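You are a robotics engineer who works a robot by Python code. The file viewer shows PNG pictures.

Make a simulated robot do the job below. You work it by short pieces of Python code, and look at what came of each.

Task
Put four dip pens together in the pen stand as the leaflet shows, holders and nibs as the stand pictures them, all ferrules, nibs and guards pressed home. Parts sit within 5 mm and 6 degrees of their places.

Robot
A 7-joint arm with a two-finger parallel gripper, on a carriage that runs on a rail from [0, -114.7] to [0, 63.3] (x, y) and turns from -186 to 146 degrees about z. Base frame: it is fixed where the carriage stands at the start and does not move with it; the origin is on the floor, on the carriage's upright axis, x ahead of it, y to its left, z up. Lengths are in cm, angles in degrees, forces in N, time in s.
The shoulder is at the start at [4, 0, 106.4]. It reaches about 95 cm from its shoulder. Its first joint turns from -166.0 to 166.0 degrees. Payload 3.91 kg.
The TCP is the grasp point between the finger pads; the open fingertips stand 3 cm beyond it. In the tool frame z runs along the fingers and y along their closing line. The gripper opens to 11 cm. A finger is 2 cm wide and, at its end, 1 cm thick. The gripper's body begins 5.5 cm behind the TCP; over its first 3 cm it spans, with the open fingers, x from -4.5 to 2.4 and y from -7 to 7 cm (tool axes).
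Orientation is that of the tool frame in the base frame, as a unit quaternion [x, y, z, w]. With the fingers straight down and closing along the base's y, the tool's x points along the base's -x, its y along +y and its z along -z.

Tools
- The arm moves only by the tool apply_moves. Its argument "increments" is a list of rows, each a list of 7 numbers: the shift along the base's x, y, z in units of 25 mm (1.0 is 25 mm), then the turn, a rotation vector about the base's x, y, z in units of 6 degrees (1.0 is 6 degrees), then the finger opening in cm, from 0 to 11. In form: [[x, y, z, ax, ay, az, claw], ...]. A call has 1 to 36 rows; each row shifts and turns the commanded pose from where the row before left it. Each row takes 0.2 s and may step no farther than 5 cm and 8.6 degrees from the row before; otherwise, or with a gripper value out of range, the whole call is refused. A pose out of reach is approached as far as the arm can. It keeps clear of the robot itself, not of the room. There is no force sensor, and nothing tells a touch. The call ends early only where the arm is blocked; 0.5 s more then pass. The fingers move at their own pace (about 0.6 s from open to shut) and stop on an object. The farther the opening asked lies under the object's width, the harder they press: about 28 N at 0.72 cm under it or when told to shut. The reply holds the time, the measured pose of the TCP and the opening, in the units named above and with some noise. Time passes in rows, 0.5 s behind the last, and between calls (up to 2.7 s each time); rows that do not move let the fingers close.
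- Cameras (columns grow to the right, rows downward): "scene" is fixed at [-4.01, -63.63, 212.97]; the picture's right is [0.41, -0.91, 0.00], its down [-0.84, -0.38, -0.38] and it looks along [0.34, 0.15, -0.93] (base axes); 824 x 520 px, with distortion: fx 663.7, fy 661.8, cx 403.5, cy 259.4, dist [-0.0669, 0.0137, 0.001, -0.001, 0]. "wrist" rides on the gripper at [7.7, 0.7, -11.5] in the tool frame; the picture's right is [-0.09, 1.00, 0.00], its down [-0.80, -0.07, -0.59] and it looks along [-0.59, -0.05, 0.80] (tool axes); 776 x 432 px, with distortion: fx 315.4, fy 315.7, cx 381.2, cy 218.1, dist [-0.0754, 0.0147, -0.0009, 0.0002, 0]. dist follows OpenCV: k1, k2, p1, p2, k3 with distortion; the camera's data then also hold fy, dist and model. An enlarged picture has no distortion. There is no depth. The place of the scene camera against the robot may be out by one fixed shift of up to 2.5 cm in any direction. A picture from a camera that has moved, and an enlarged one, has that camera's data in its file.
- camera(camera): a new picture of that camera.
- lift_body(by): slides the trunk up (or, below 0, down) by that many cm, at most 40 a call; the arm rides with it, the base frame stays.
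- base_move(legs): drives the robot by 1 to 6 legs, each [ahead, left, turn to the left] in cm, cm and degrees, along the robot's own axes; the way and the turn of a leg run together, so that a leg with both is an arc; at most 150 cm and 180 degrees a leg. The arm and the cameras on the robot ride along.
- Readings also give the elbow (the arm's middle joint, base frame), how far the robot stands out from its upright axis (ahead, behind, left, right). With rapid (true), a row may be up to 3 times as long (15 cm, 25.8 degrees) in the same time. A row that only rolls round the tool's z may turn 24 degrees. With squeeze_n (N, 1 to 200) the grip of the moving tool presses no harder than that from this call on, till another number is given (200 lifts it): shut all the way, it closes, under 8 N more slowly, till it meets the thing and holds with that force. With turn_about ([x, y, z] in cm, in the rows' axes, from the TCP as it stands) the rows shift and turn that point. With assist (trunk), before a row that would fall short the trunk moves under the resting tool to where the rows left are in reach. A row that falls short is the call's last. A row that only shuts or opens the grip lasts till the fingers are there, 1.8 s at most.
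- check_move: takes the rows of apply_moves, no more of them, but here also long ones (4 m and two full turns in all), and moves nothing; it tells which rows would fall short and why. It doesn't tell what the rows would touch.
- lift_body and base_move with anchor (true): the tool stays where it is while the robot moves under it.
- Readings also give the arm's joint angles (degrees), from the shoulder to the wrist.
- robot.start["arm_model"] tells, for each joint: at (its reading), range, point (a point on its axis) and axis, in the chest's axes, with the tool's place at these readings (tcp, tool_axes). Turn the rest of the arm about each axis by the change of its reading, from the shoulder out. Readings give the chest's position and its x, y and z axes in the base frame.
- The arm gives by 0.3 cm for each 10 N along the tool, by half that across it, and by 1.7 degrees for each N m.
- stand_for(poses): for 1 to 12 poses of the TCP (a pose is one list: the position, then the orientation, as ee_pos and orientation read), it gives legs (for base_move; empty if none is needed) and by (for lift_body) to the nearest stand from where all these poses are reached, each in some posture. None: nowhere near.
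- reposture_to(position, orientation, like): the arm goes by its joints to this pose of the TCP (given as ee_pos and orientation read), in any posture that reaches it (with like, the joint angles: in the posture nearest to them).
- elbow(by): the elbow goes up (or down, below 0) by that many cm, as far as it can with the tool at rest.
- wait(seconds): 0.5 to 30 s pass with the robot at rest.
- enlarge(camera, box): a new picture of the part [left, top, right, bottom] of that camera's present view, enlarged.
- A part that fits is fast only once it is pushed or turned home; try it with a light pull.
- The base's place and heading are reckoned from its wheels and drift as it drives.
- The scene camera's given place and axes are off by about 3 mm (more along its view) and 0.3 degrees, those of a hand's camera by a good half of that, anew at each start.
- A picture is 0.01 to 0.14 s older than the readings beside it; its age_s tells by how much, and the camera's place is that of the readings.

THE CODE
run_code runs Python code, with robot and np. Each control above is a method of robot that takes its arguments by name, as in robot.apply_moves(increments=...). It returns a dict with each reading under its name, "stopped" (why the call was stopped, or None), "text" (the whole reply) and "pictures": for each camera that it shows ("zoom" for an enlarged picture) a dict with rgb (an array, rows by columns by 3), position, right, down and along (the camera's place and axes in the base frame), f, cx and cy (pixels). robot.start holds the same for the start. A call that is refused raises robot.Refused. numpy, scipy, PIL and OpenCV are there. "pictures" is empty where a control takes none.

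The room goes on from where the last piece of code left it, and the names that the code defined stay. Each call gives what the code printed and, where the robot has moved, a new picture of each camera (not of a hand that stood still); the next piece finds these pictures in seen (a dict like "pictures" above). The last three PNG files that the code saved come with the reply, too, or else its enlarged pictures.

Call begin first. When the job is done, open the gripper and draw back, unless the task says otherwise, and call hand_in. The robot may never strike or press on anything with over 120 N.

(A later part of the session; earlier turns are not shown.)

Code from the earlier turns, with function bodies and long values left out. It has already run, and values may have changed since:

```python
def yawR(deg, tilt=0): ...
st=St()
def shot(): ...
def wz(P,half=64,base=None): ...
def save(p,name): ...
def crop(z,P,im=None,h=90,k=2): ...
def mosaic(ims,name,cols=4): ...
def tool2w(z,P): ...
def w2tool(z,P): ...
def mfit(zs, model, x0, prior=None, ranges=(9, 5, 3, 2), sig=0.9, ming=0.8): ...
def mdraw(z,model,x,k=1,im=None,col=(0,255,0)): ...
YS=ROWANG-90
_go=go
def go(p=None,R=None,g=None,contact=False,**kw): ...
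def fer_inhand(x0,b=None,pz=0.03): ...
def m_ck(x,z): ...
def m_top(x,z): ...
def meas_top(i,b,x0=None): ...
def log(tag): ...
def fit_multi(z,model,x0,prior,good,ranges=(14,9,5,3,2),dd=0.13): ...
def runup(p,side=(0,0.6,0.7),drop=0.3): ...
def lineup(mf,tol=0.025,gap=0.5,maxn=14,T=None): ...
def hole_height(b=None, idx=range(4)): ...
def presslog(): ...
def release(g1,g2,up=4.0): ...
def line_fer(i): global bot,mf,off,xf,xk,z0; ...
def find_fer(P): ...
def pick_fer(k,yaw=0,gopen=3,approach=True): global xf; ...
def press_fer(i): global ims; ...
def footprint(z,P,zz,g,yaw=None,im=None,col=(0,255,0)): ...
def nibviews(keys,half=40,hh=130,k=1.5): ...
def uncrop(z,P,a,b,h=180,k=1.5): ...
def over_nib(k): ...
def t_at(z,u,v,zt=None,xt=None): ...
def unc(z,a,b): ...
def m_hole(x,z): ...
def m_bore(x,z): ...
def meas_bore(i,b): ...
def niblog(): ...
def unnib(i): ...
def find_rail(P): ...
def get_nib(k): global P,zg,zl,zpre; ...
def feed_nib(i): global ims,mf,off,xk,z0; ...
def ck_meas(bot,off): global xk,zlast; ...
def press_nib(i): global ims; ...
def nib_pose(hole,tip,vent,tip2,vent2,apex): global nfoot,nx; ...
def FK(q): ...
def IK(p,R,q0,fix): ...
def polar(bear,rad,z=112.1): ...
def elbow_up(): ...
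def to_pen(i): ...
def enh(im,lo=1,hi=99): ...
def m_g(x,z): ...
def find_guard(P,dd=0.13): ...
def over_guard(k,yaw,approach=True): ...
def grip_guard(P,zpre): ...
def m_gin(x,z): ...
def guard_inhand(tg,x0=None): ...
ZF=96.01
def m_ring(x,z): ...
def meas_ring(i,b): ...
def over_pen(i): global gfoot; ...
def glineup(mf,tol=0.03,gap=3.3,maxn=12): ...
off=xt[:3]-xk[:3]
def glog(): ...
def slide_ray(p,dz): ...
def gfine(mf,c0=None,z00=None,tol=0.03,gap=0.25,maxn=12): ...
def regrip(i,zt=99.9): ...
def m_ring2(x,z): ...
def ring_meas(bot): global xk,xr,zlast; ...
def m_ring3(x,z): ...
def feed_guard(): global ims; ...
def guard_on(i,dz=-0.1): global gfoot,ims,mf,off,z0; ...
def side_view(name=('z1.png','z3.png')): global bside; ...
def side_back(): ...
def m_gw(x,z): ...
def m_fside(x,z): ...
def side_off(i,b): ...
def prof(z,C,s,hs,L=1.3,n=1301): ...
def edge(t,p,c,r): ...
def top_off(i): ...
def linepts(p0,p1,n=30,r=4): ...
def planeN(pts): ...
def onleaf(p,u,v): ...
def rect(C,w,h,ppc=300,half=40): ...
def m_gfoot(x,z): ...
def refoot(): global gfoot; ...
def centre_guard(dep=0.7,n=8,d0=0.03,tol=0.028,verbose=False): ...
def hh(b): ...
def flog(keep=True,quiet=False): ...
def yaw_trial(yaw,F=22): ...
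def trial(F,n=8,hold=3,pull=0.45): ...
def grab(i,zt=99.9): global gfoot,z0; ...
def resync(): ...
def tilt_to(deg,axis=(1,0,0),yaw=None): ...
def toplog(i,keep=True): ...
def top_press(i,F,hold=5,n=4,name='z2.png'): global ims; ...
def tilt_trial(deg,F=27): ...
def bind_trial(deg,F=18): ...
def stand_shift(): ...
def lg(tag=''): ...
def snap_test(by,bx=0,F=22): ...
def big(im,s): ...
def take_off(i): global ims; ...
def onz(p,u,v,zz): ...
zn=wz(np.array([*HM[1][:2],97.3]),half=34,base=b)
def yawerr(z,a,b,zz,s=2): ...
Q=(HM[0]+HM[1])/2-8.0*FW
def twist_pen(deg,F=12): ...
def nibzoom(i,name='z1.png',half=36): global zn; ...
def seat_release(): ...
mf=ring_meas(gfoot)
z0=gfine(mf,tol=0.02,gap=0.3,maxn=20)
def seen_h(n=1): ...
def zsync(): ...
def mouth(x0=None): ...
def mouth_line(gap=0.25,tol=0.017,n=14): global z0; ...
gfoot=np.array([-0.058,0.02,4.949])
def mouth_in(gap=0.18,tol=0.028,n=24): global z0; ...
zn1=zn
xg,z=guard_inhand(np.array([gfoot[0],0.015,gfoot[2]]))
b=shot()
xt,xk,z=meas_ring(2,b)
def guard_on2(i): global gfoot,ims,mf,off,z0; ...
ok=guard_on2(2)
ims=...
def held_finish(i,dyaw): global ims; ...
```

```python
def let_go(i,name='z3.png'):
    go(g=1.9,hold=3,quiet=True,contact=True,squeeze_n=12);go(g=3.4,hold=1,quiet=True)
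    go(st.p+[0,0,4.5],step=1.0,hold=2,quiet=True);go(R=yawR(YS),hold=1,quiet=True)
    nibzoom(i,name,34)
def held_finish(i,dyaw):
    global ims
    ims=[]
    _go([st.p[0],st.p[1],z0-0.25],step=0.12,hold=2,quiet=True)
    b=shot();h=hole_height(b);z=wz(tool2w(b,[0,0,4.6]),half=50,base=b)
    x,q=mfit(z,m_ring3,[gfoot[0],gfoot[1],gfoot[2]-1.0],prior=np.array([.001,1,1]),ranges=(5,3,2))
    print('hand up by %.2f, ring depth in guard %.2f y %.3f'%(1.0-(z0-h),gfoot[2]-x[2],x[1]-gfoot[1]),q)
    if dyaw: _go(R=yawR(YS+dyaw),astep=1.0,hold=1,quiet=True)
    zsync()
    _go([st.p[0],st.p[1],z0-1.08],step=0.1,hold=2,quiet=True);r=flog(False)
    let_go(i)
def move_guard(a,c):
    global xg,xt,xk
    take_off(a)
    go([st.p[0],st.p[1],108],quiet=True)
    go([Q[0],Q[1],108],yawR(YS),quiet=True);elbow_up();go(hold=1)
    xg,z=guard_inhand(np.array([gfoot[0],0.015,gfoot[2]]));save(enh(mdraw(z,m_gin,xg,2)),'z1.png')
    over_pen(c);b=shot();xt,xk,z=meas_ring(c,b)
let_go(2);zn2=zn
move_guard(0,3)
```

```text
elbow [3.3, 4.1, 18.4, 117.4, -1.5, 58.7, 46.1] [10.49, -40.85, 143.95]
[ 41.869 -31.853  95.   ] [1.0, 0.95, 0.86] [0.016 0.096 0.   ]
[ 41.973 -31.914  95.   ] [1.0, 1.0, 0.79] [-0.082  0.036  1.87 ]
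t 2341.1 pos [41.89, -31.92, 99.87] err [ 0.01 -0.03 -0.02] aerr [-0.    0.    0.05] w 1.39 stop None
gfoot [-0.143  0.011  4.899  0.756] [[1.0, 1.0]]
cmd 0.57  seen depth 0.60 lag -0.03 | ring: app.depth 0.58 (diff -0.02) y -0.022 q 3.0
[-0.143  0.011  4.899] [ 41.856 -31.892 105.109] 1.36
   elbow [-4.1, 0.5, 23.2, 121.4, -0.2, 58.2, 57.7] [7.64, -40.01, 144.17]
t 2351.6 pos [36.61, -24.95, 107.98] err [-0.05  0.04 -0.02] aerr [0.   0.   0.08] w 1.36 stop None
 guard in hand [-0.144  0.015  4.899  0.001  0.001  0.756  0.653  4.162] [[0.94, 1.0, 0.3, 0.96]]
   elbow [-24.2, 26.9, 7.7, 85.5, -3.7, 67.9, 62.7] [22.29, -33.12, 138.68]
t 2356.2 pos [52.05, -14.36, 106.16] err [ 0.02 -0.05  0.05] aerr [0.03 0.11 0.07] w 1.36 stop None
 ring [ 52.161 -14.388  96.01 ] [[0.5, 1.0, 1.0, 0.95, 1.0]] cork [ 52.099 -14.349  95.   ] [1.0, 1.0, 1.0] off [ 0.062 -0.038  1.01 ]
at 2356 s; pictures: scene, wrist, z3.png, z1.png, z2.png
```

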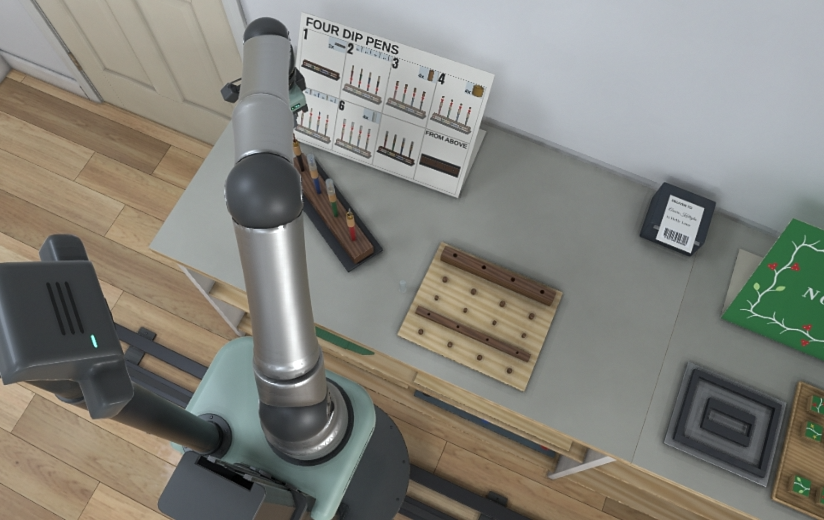

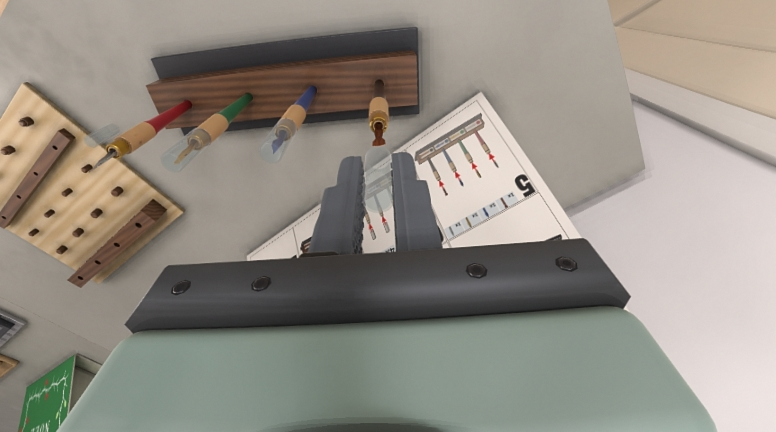

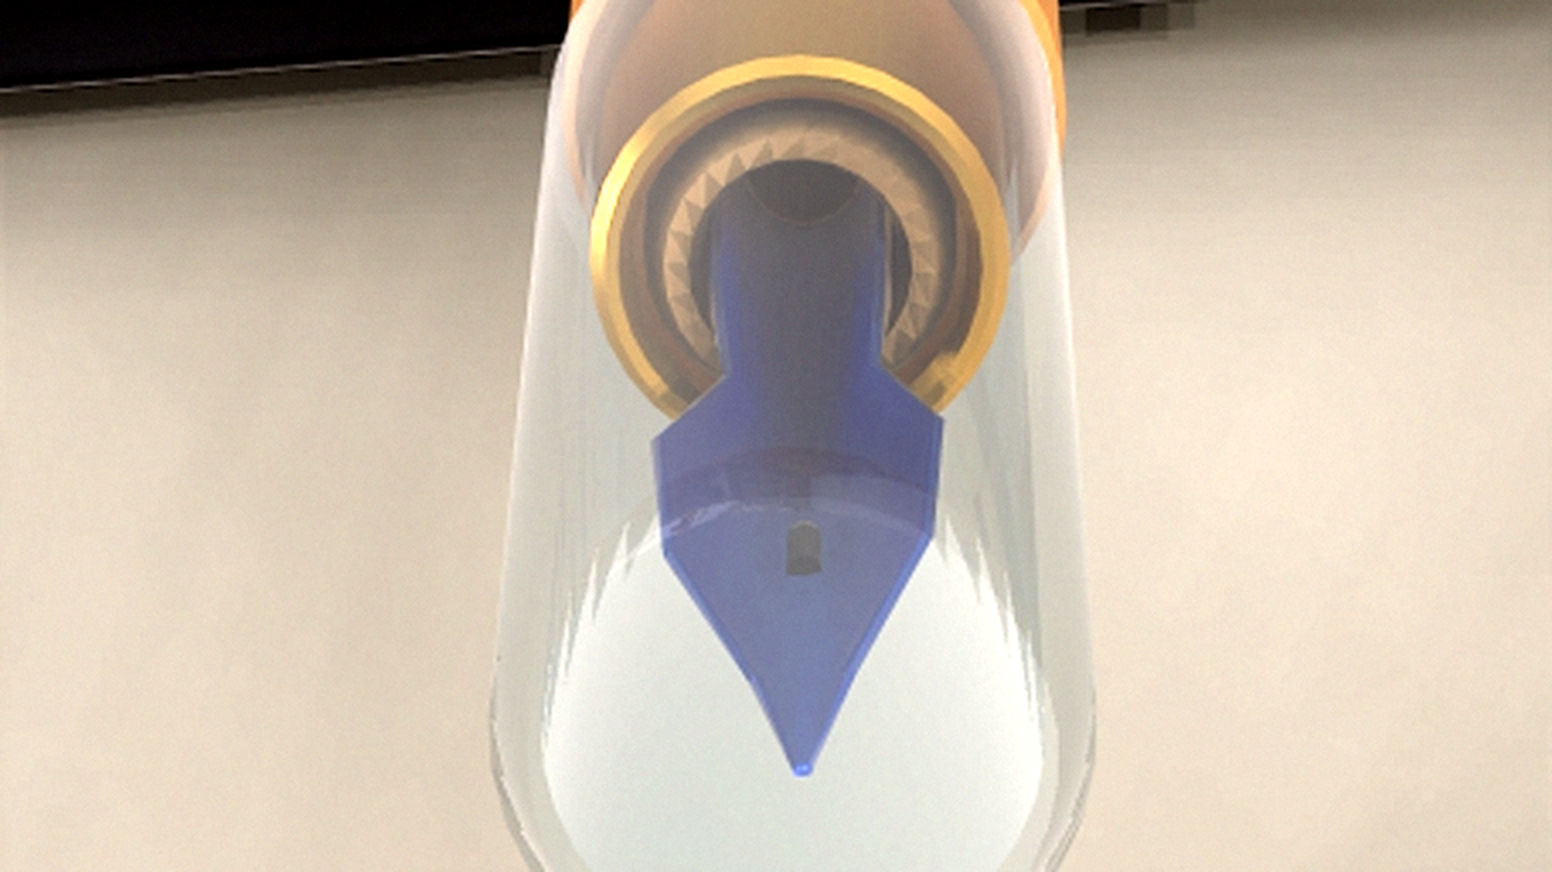

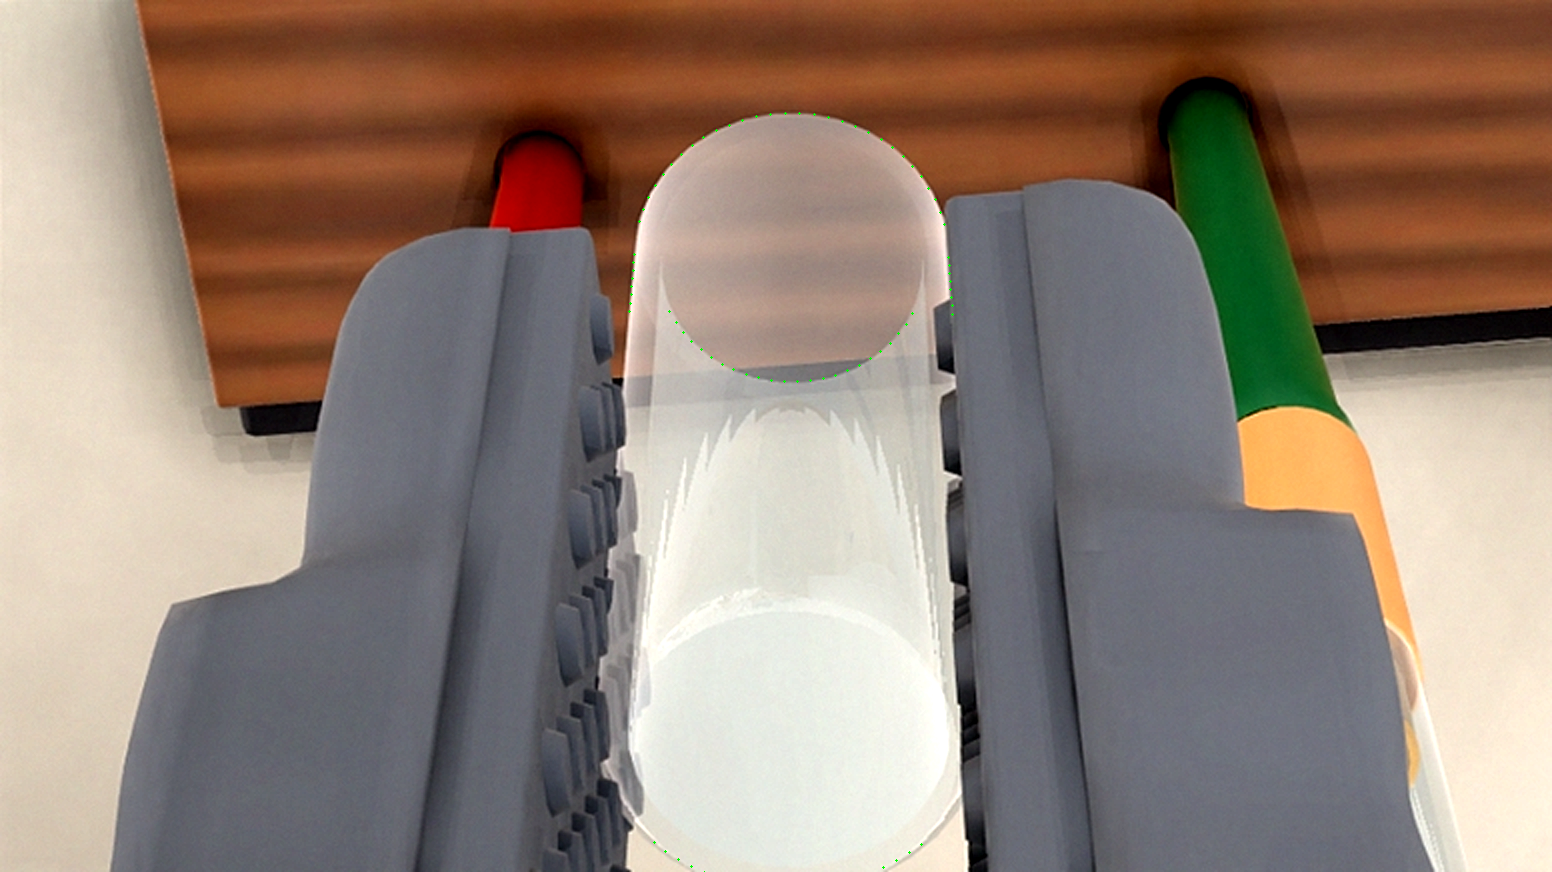

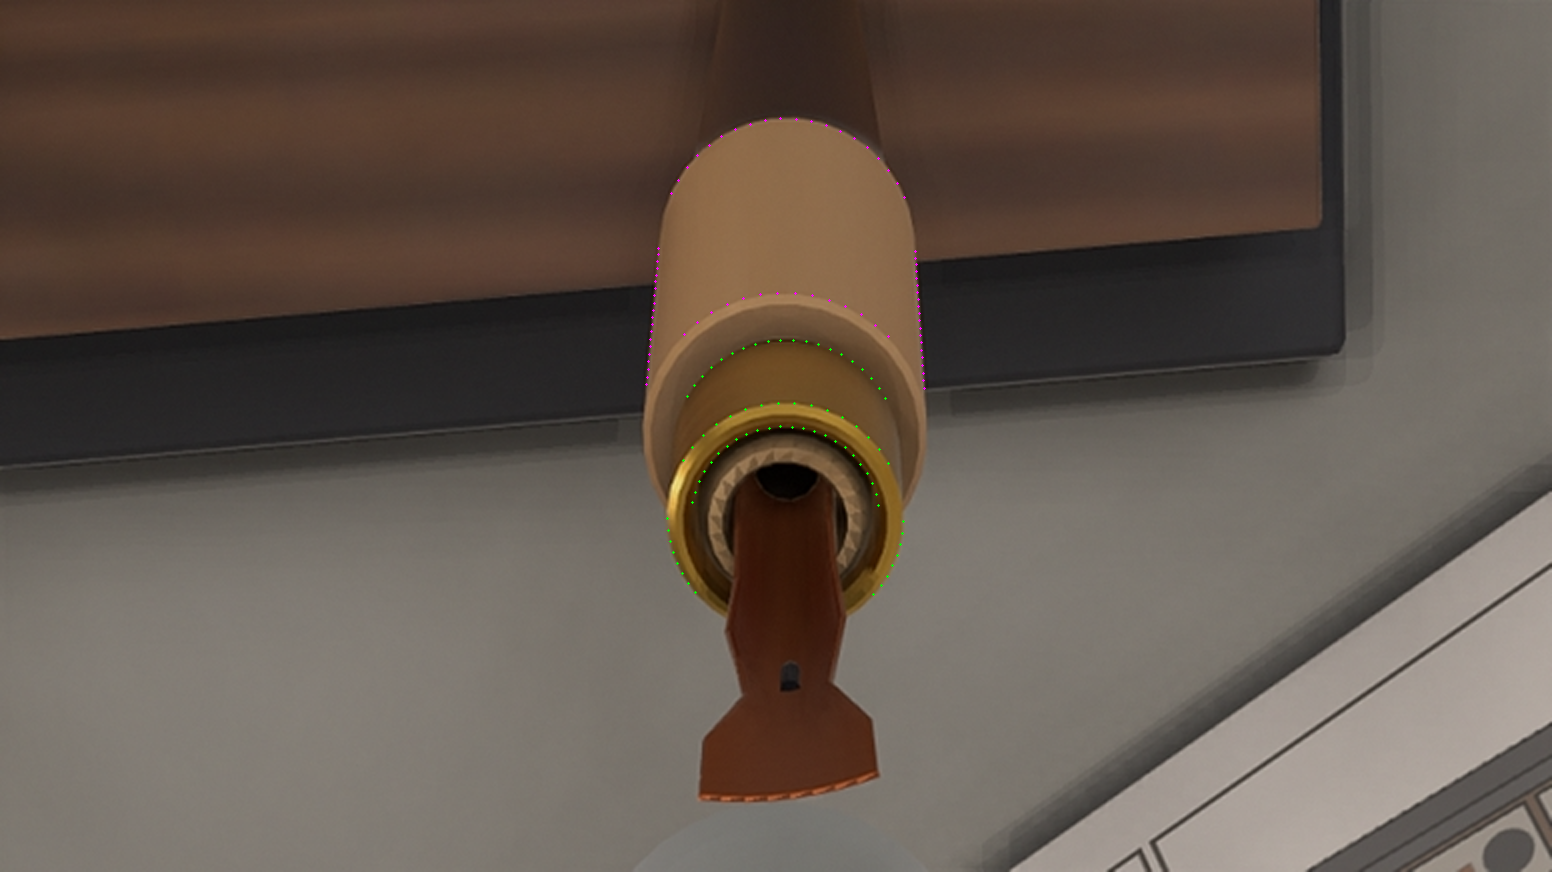

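```python
print('blue',end=' ');yawerr(zn2,(652,440),(944,419),97.1)
ok=guard_on2(3);print(ok)
if ok:
    ims=[];resync();held=trial(22,n=4);print(held);mosaic(ims,'z2.png',2)
```

```text
blue width 0.80 yaw err -0.6
  try 0 [ 0.04  -0.045 -3.297]
2.0 [ 0.074 -0.04  -2.006]
1.0 [ 0.088 -0.045 -1.056]
0.45 [ 0.05  -0.046 -0.423]
   h 101.39 lag 0.04 gap 0.41 ex -0.082 ey -0.015 q 3.0
   h 101.20 lag 0.03 gap 0.21 ex -0.007 ey 0.039 q 3.0
   h 101.20 lag 0.03 gap 0.21 ex 0.058 ey -0.063 q 3.0
   h 101.17 lag 0.00 gap 0.18 ex -0.043 ey 0.030 q 2.9
   h 101.12 lag -0.05 gap 0.13 ex -0.020 ey 0.044 q 3.0
   h 101.20 lag 0.03 gap 0.21 ex -0.004 ey 0.033 q 3.0
   h 101.19 lag 0.02 gap 0.20 ex 0.023 ey -0.026 q 3.0
   h 101.20 lag 0.03 gap 0.21 ex -0.018 ey 0.020 q 2.9
   h 100.77 lag -0.00 gap -0.22 ex -0.028 ey 0.039 q 3.0
True
lag -0.04 before x -0.017 y 0.018 q 3.0 | pulled dep 0.57 app 1.01 q 3.0 HELD
True
at 2383 s; pictures: scene, wrist, z2.png
```

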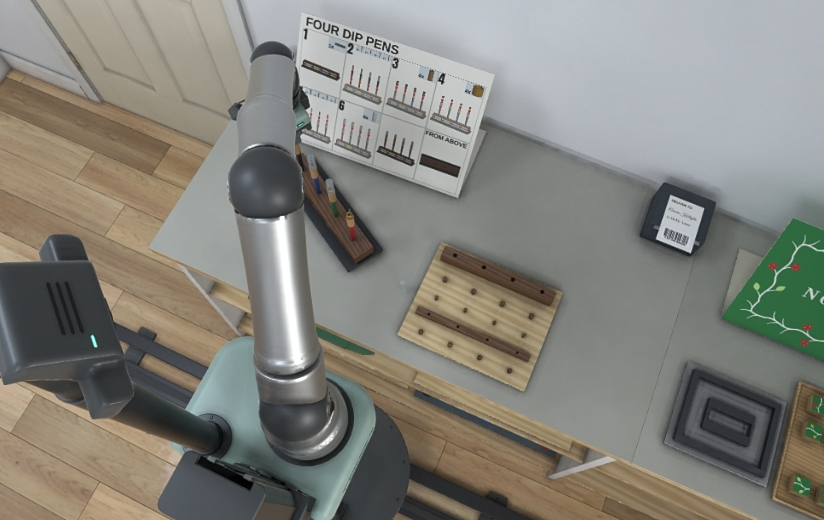

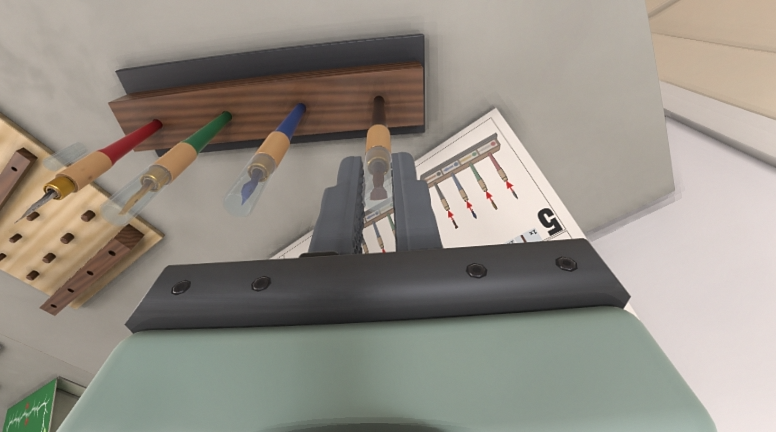

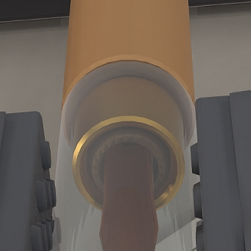

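```python
held_finish(3,-3.0);zn3=zn
move_guard(1,0)
```

```text
hand up by 0.69, ring depth in guard 1.01 y 0.008 [[1.0, 1.0, 1.0]]
cmd 1.08  seen depth 0.92 lag 0.16 | ring: app.depth 1.01 (diff 0.09) y 0.009 q 3.0
   elbow [-16.5, 11.1, 4.7, 108.4, -1.0, 60.5, 52.1] [14.63, -38.19, 142.91]
[ 45.354 -26.001  95.   ] [0.95, 1.0, 0.29] [0.145 0.118 0.   ]
[ 45.401 -26.013  95.   ] [0.97, 0.9, 0.36] [ 0.026 -0.008  1.805]
t 2401.8 pos [45.43, -26.04, 99.75] err [ 0.   -0.03 -0.12] aerr [-0.04 -0.02 -0.02] w 1.46 stop None
gfoot [0.025 0.023 4.812 0.764] [[1.0, 0.9]]
cmd 0.50  seen depth 0.49 lag 0.01 | ring: app.depth 0.53 (diff 0.03) y -0.047 q 2.9
[0.025 0.023 4.812] [ 45.403 -26.028 105.022] 1.45
   elbow [-19.8, 0.5, 7.2, 121.4, 0.0, 58.1, 57.5] [7.83, -39.95, 144.16]
t 2412.2 pos [36.57, -25.18, 107.99] err [-0.1  -0.16 -0.01] aerr [ 0.    0.   -0.02] w 1.45 stop None
 guard in hand [ 0.031  0.024  4.812  0.001 -0.005  0.759  0.65   4.18 ] [[1.0, 1.0, 0.6, 0.88]]
   elbow [-13.1, 3.8, 1.3, 117.6, -0.1, 58.6, 44.8] [10.0, -40.3, 143.94]
t 2415.2 pos [41.62, -31.97, 105.96] err [-0.25  0.04 -0.06] aerr [ 0.    0.   -0.02] w 1.45 stop None
 ring [ 41.758 -31.919  96.01 ] [[0.83, 1.0, 0.88, 0.85, 1.0]] cork [ 41.751 -31.867  95.   ] [1.0, 0.95, 1.0] off [ 0.007 -0.052  1.01 ]
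at 2415 s; pictures: scene, wrist, z3.png, z1.png, z2.png
```

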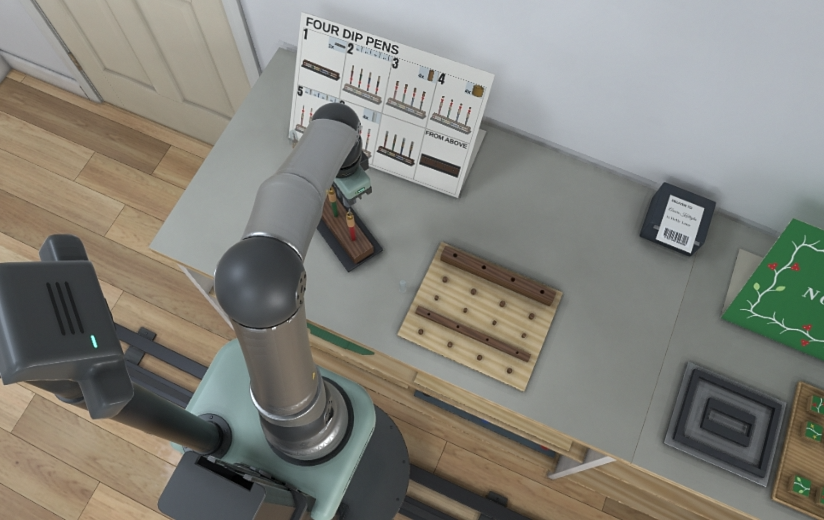

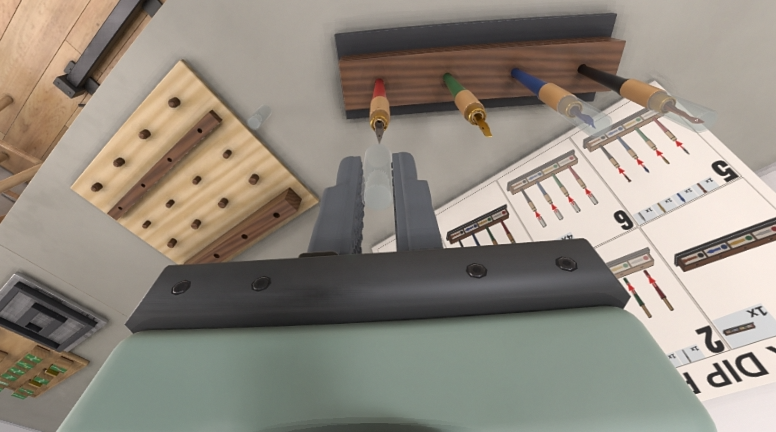

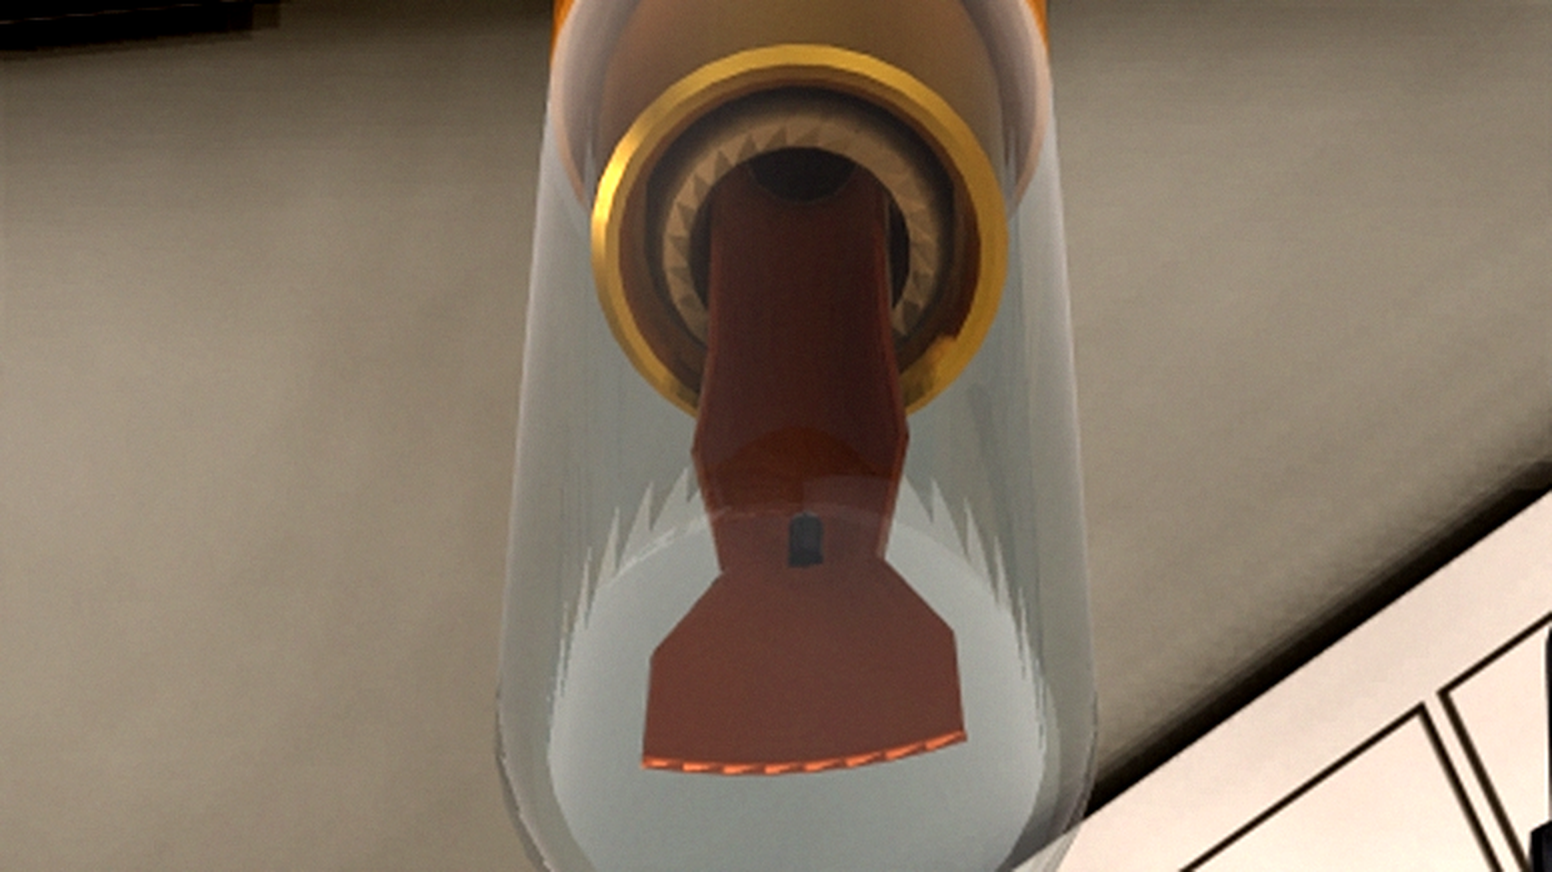

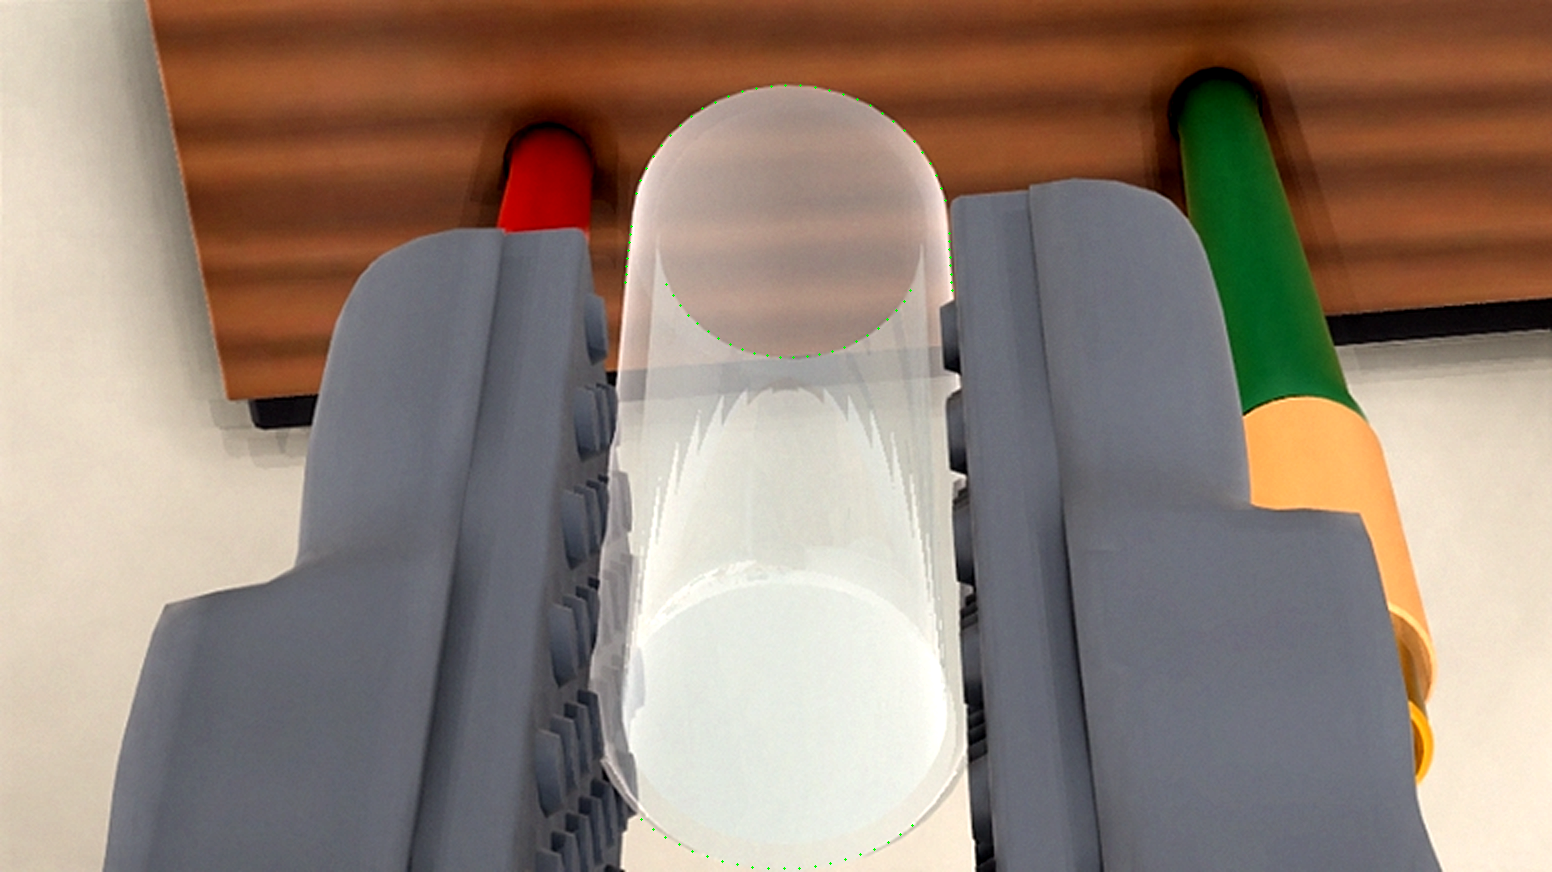

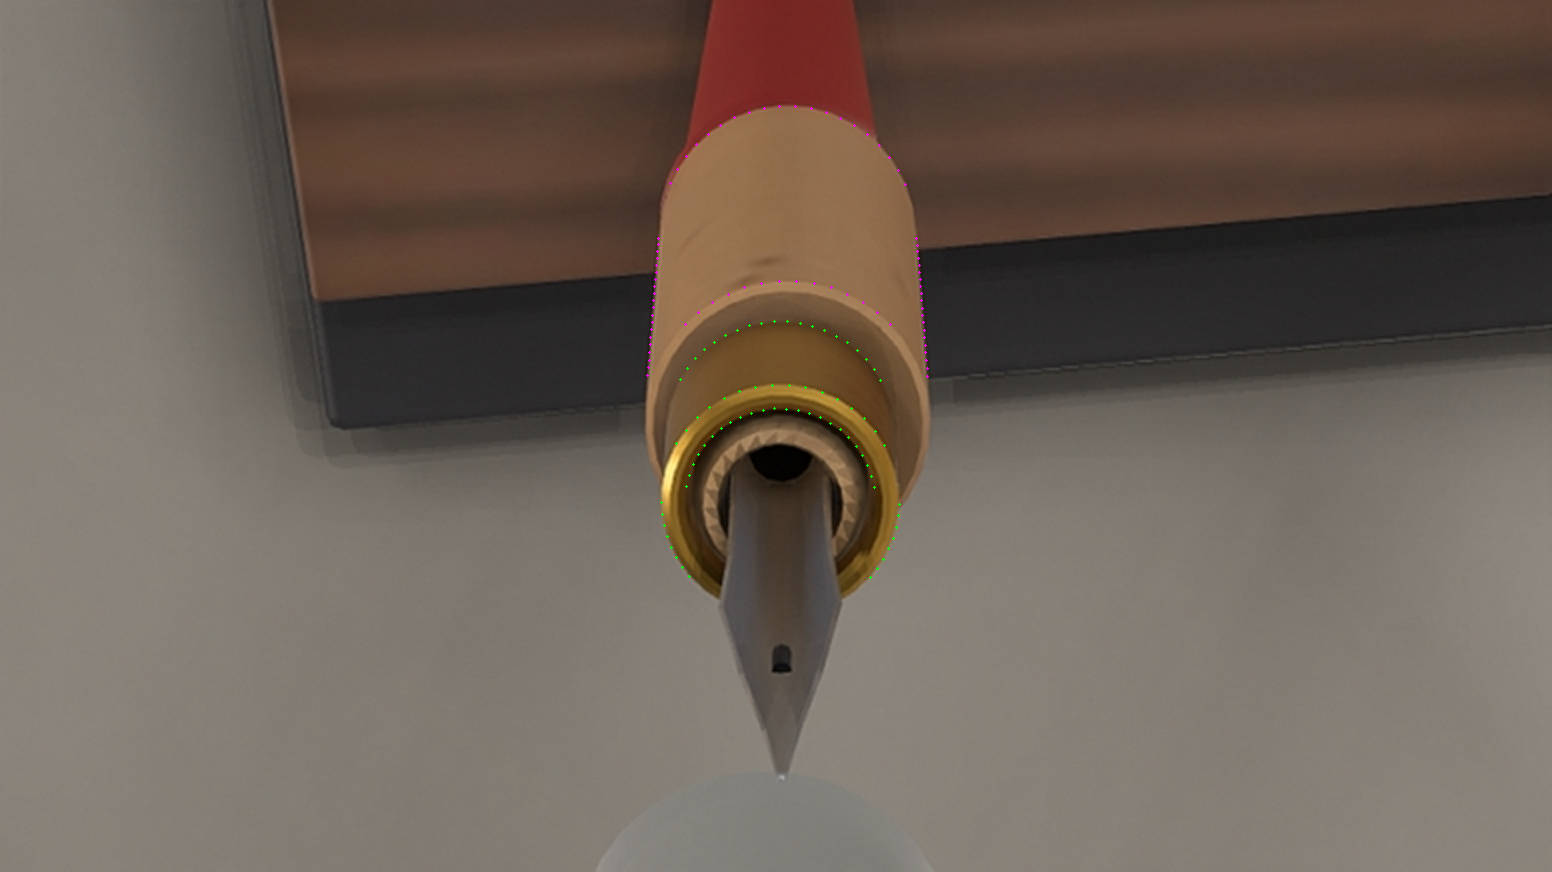

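```python
print('black',end=' ');yawerr(zn3,(643,768),(966,740),98.9)
ok=guard_on2(0);print(ok)
if ok:
    ims=[];resync();held=trial(22,n=4);print(held);mosaic(ims,'z2.png',2);nibzoom(0,'z3.png',38)
```

```text
black width 0.83 yaw err 0.4
  try 0 [-0.006 -0.043 -3.349]
2.0 [-0.021  0.036 -2.065]
1.0 [-0.018 -0.032 -0.938]
0.45 [ 0.014 -0.039 -0.438]
   h 101.18 lag -0.09 gap 0.28 ex -0.008 ey -0.028 q 2.9
   h 101.17 lag 0.09 gap 0.27 ex -0.004 ey -0.037 q 3.0
   h 101.05 lag -0.03 gap 0.15 ex 0.080 ey 0.022 q 2.8
   h 101.16 lag 0.08 gap 0.26 ex -0.019 ey -0.037 q 2.9
   h 101.02 lag -0.06 gap 0.12 ex -0.034 ey 0.057 q 2.9
   h 101.16 lag 0.08 gap 0.26 ex 0.024 ey -0.011 q 2.9
   h 100.64 lag -0.04 gap -0.26 ex 0.007 ey -0.009 q 3.0
True
lag -0.07 before x 0.002 y -0.004 q 3.0 | pulled dep 0.47 app 1.01 q 3.0 HELD
True
at 2439 s; pictures: scene, wrist, z2.png, z3.png
```

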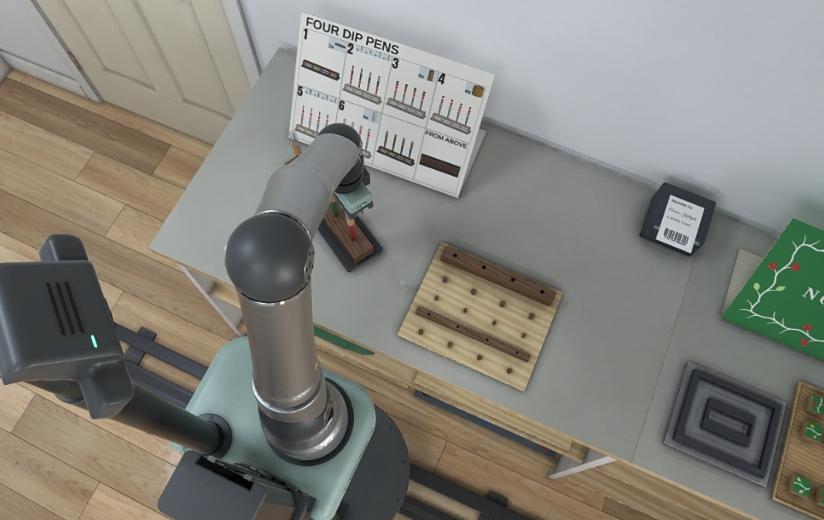

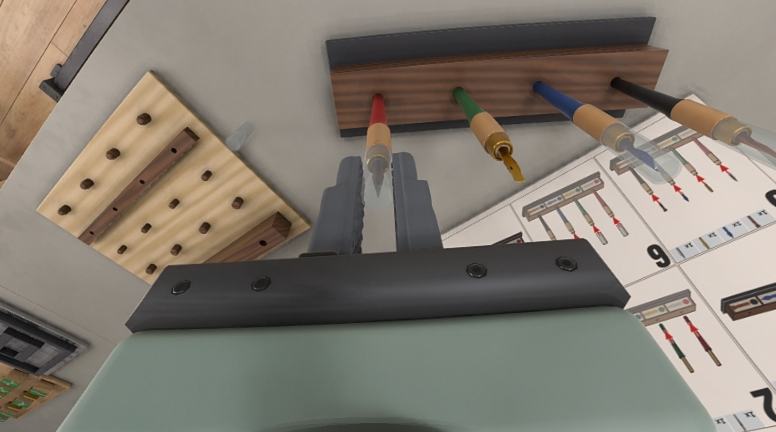

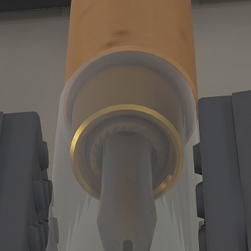

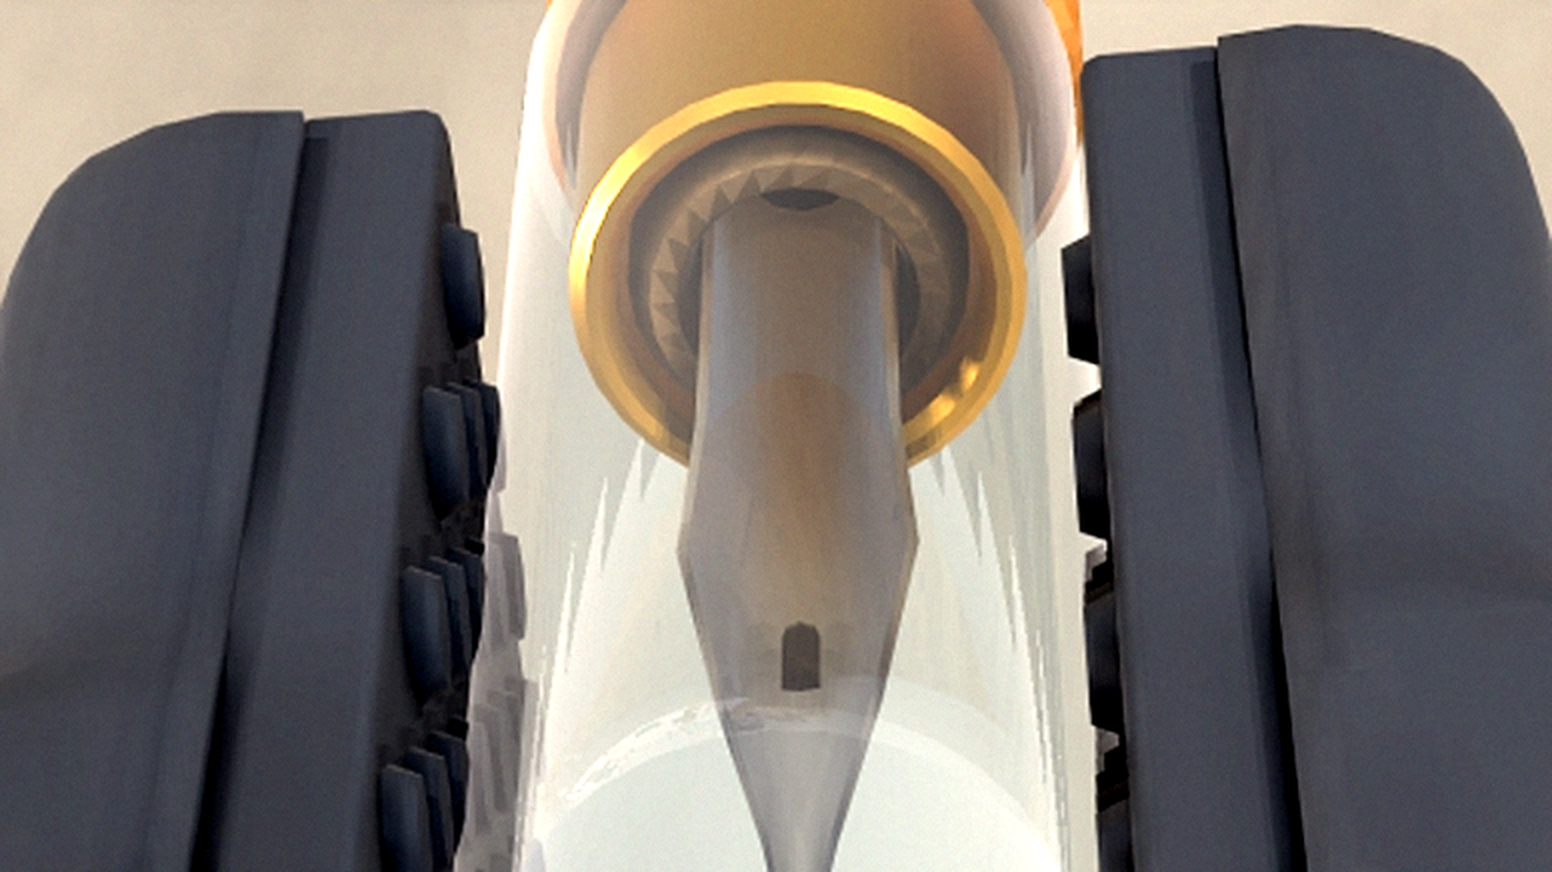

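```python
print('red',end=' ');e=yawerr(zn,(677,552),(918,541),97.8)
held_finish(0,float(np.clip(-e,-3,3)));zn0=zn
P,zpre=over_guard('pk',YS);print(P,w2tool(zpre,P),st.p)
```

```text
red width 0.60 yaw err -2.0
hand up by 0.65, ring depth in guard 1.01 y 0.000 [[1.0, 1.0, 1.0]]
cmd 1.08  seen depth 0.97 lag 0.11 | ring: app.depth 1.02 (diff 0.05) y -0.000 q 3.0
guard [ 37.14  -45.416  79.83 ] [0.79, 0.79, 0.75, 0.44] tool [ 0.149  0.124 10.947]
t 2452.7 pos [37.24, -45.3, 87.6] err [ 0.03  0.1  -0.03] aerr [-0.23  0.04  0.06] w 3.36 stop None
guard [ 37.257 -45.485  79.83 ] [0.5, 0.5, 0.79, 0.94] tool [-0.094 -0.091  7.782]
t 2454.5 pos [37.33, -45.5, 84.73] err [ 0.08  0.03 -0.1 ] aerr [-0.14 -0.11  0.05] w 3.36 stop None
guard [ 37.255 -45.528  79.83 ] [1.0, 0.75, 0.25, 0.25] tool [ 0.032 -0.031  4.94 ]
[ 37.255 -45.528  79.83 ] [ 0.032 -0.031  4.94 ] [ 37.254 -45.523  84.82 ]
at 2455 s; pictures: scene, wrist, z3.png, z1.png
```

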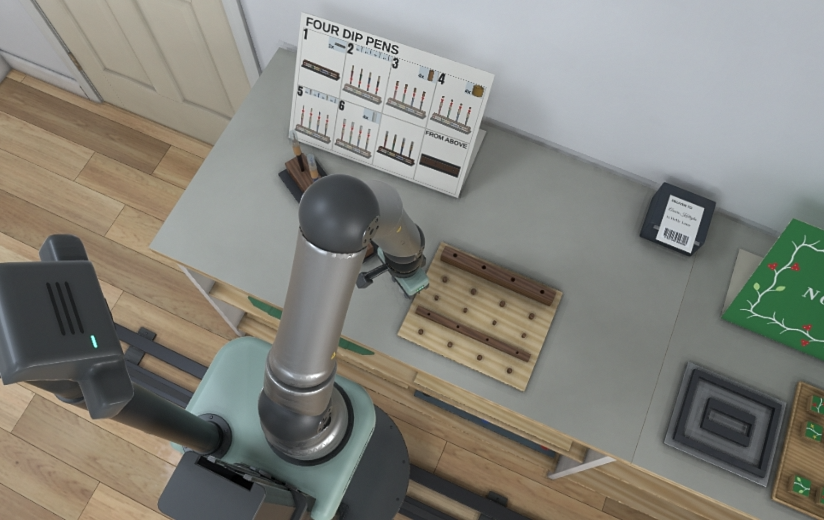

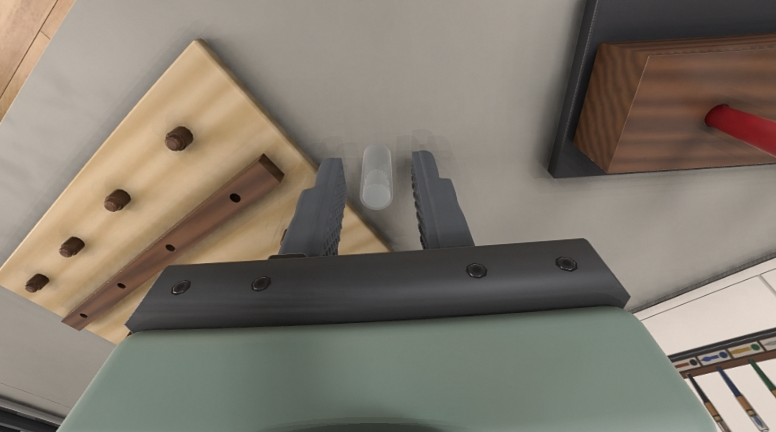

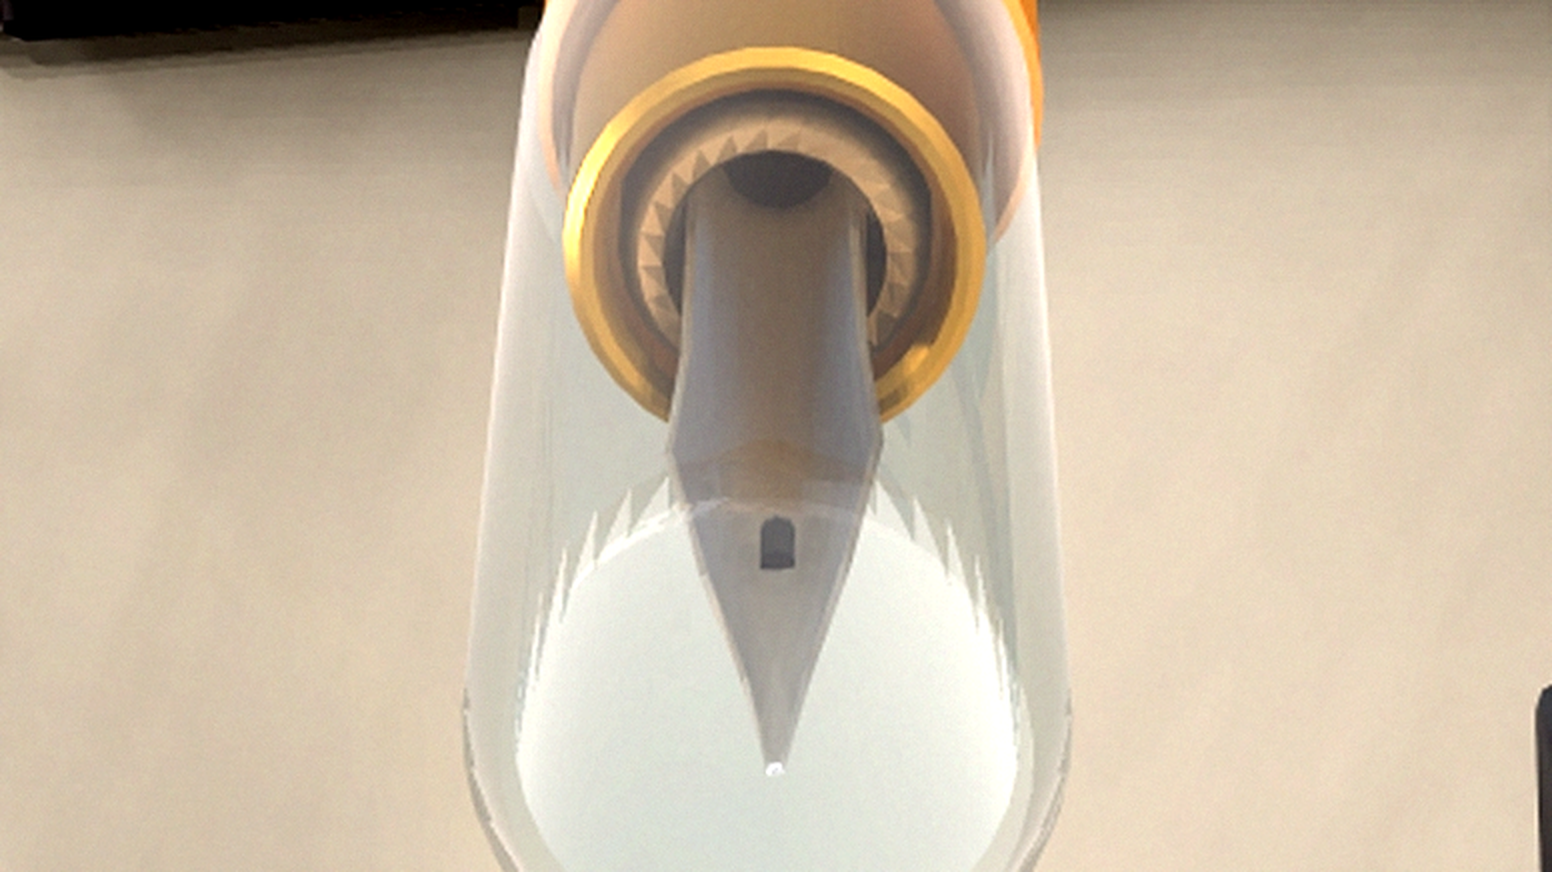

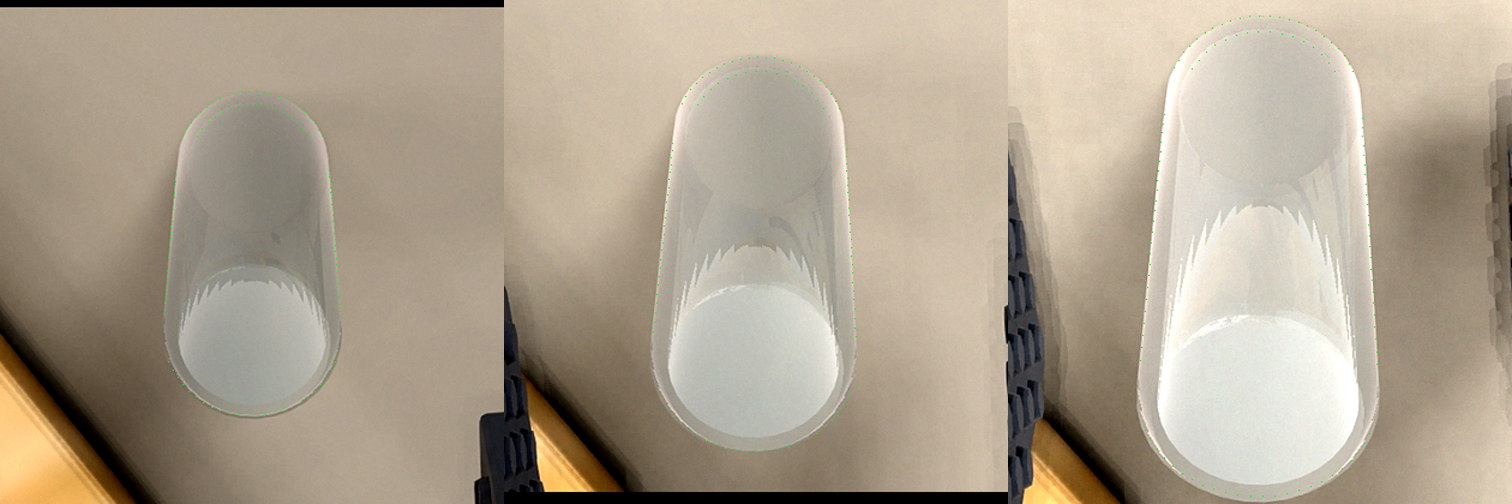

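```python
print('red',end=' ');yawerr(zn0,(666,453),(883,440),97.3)
tg=grip_guard(P,zpre);_go(hold=3,squeeze_n=200,quiet=True)
tg=slide_ray(tg,-0.06)
xg,z=guard_inhand(tg);save(enh(mdraw(z,m_gin,xg,2)),'z1.png')
over_pen(1);b=shot();xt,xk,z=meas_ring(1,b)
```

```text
red width 0.59 yaw err -1.2
t 2457.5 pos [37.33, -45.5, 84.73] err [ 0.07  0.02 -0.08] aerr [-0.12 -0.1   0.05] w 1.36 stop None
   elbow [-17.5, 0.6, 9.8, 121.4, -0.1, 58.0, 57.6] [7.65, -40.09, 144.24]
t 2462.7 pos [36.64, -24.89, 107.91] err [-0.02  0.11 -0.08] aerr [ 0.   -0.01  0.08] w 1.36 stop None
 guard in hand [ 0.035  0.02   4.88   0.001 -0.004  0.76   0.655  4.199] [[1.0, 1.0, 0.85, 0.92]]
   elbow [-14.4, 11.1, 7.1, 108.4, -1.6, 60.7, 52.4] [14.66, -38.66, 142.71]
t 2466.8 pos [45.29, -26.2, 105.97] err [-0.02 -0.06 -0.12] aerr [-0.   -0.01  0.07] w 1.36 stop None
 ring [ 45.297 -26.105  96.01 ] [[0.88, 1.0, 0.88, 0.8, 1.0]] cork [ 45.309 -26.083  95.   ] [1.0, 0.95, 1.0] off [-0.012 -0.022  1.01 ]
at 2467 s; pictures: scene, wrist, z1.png, z2.png
```

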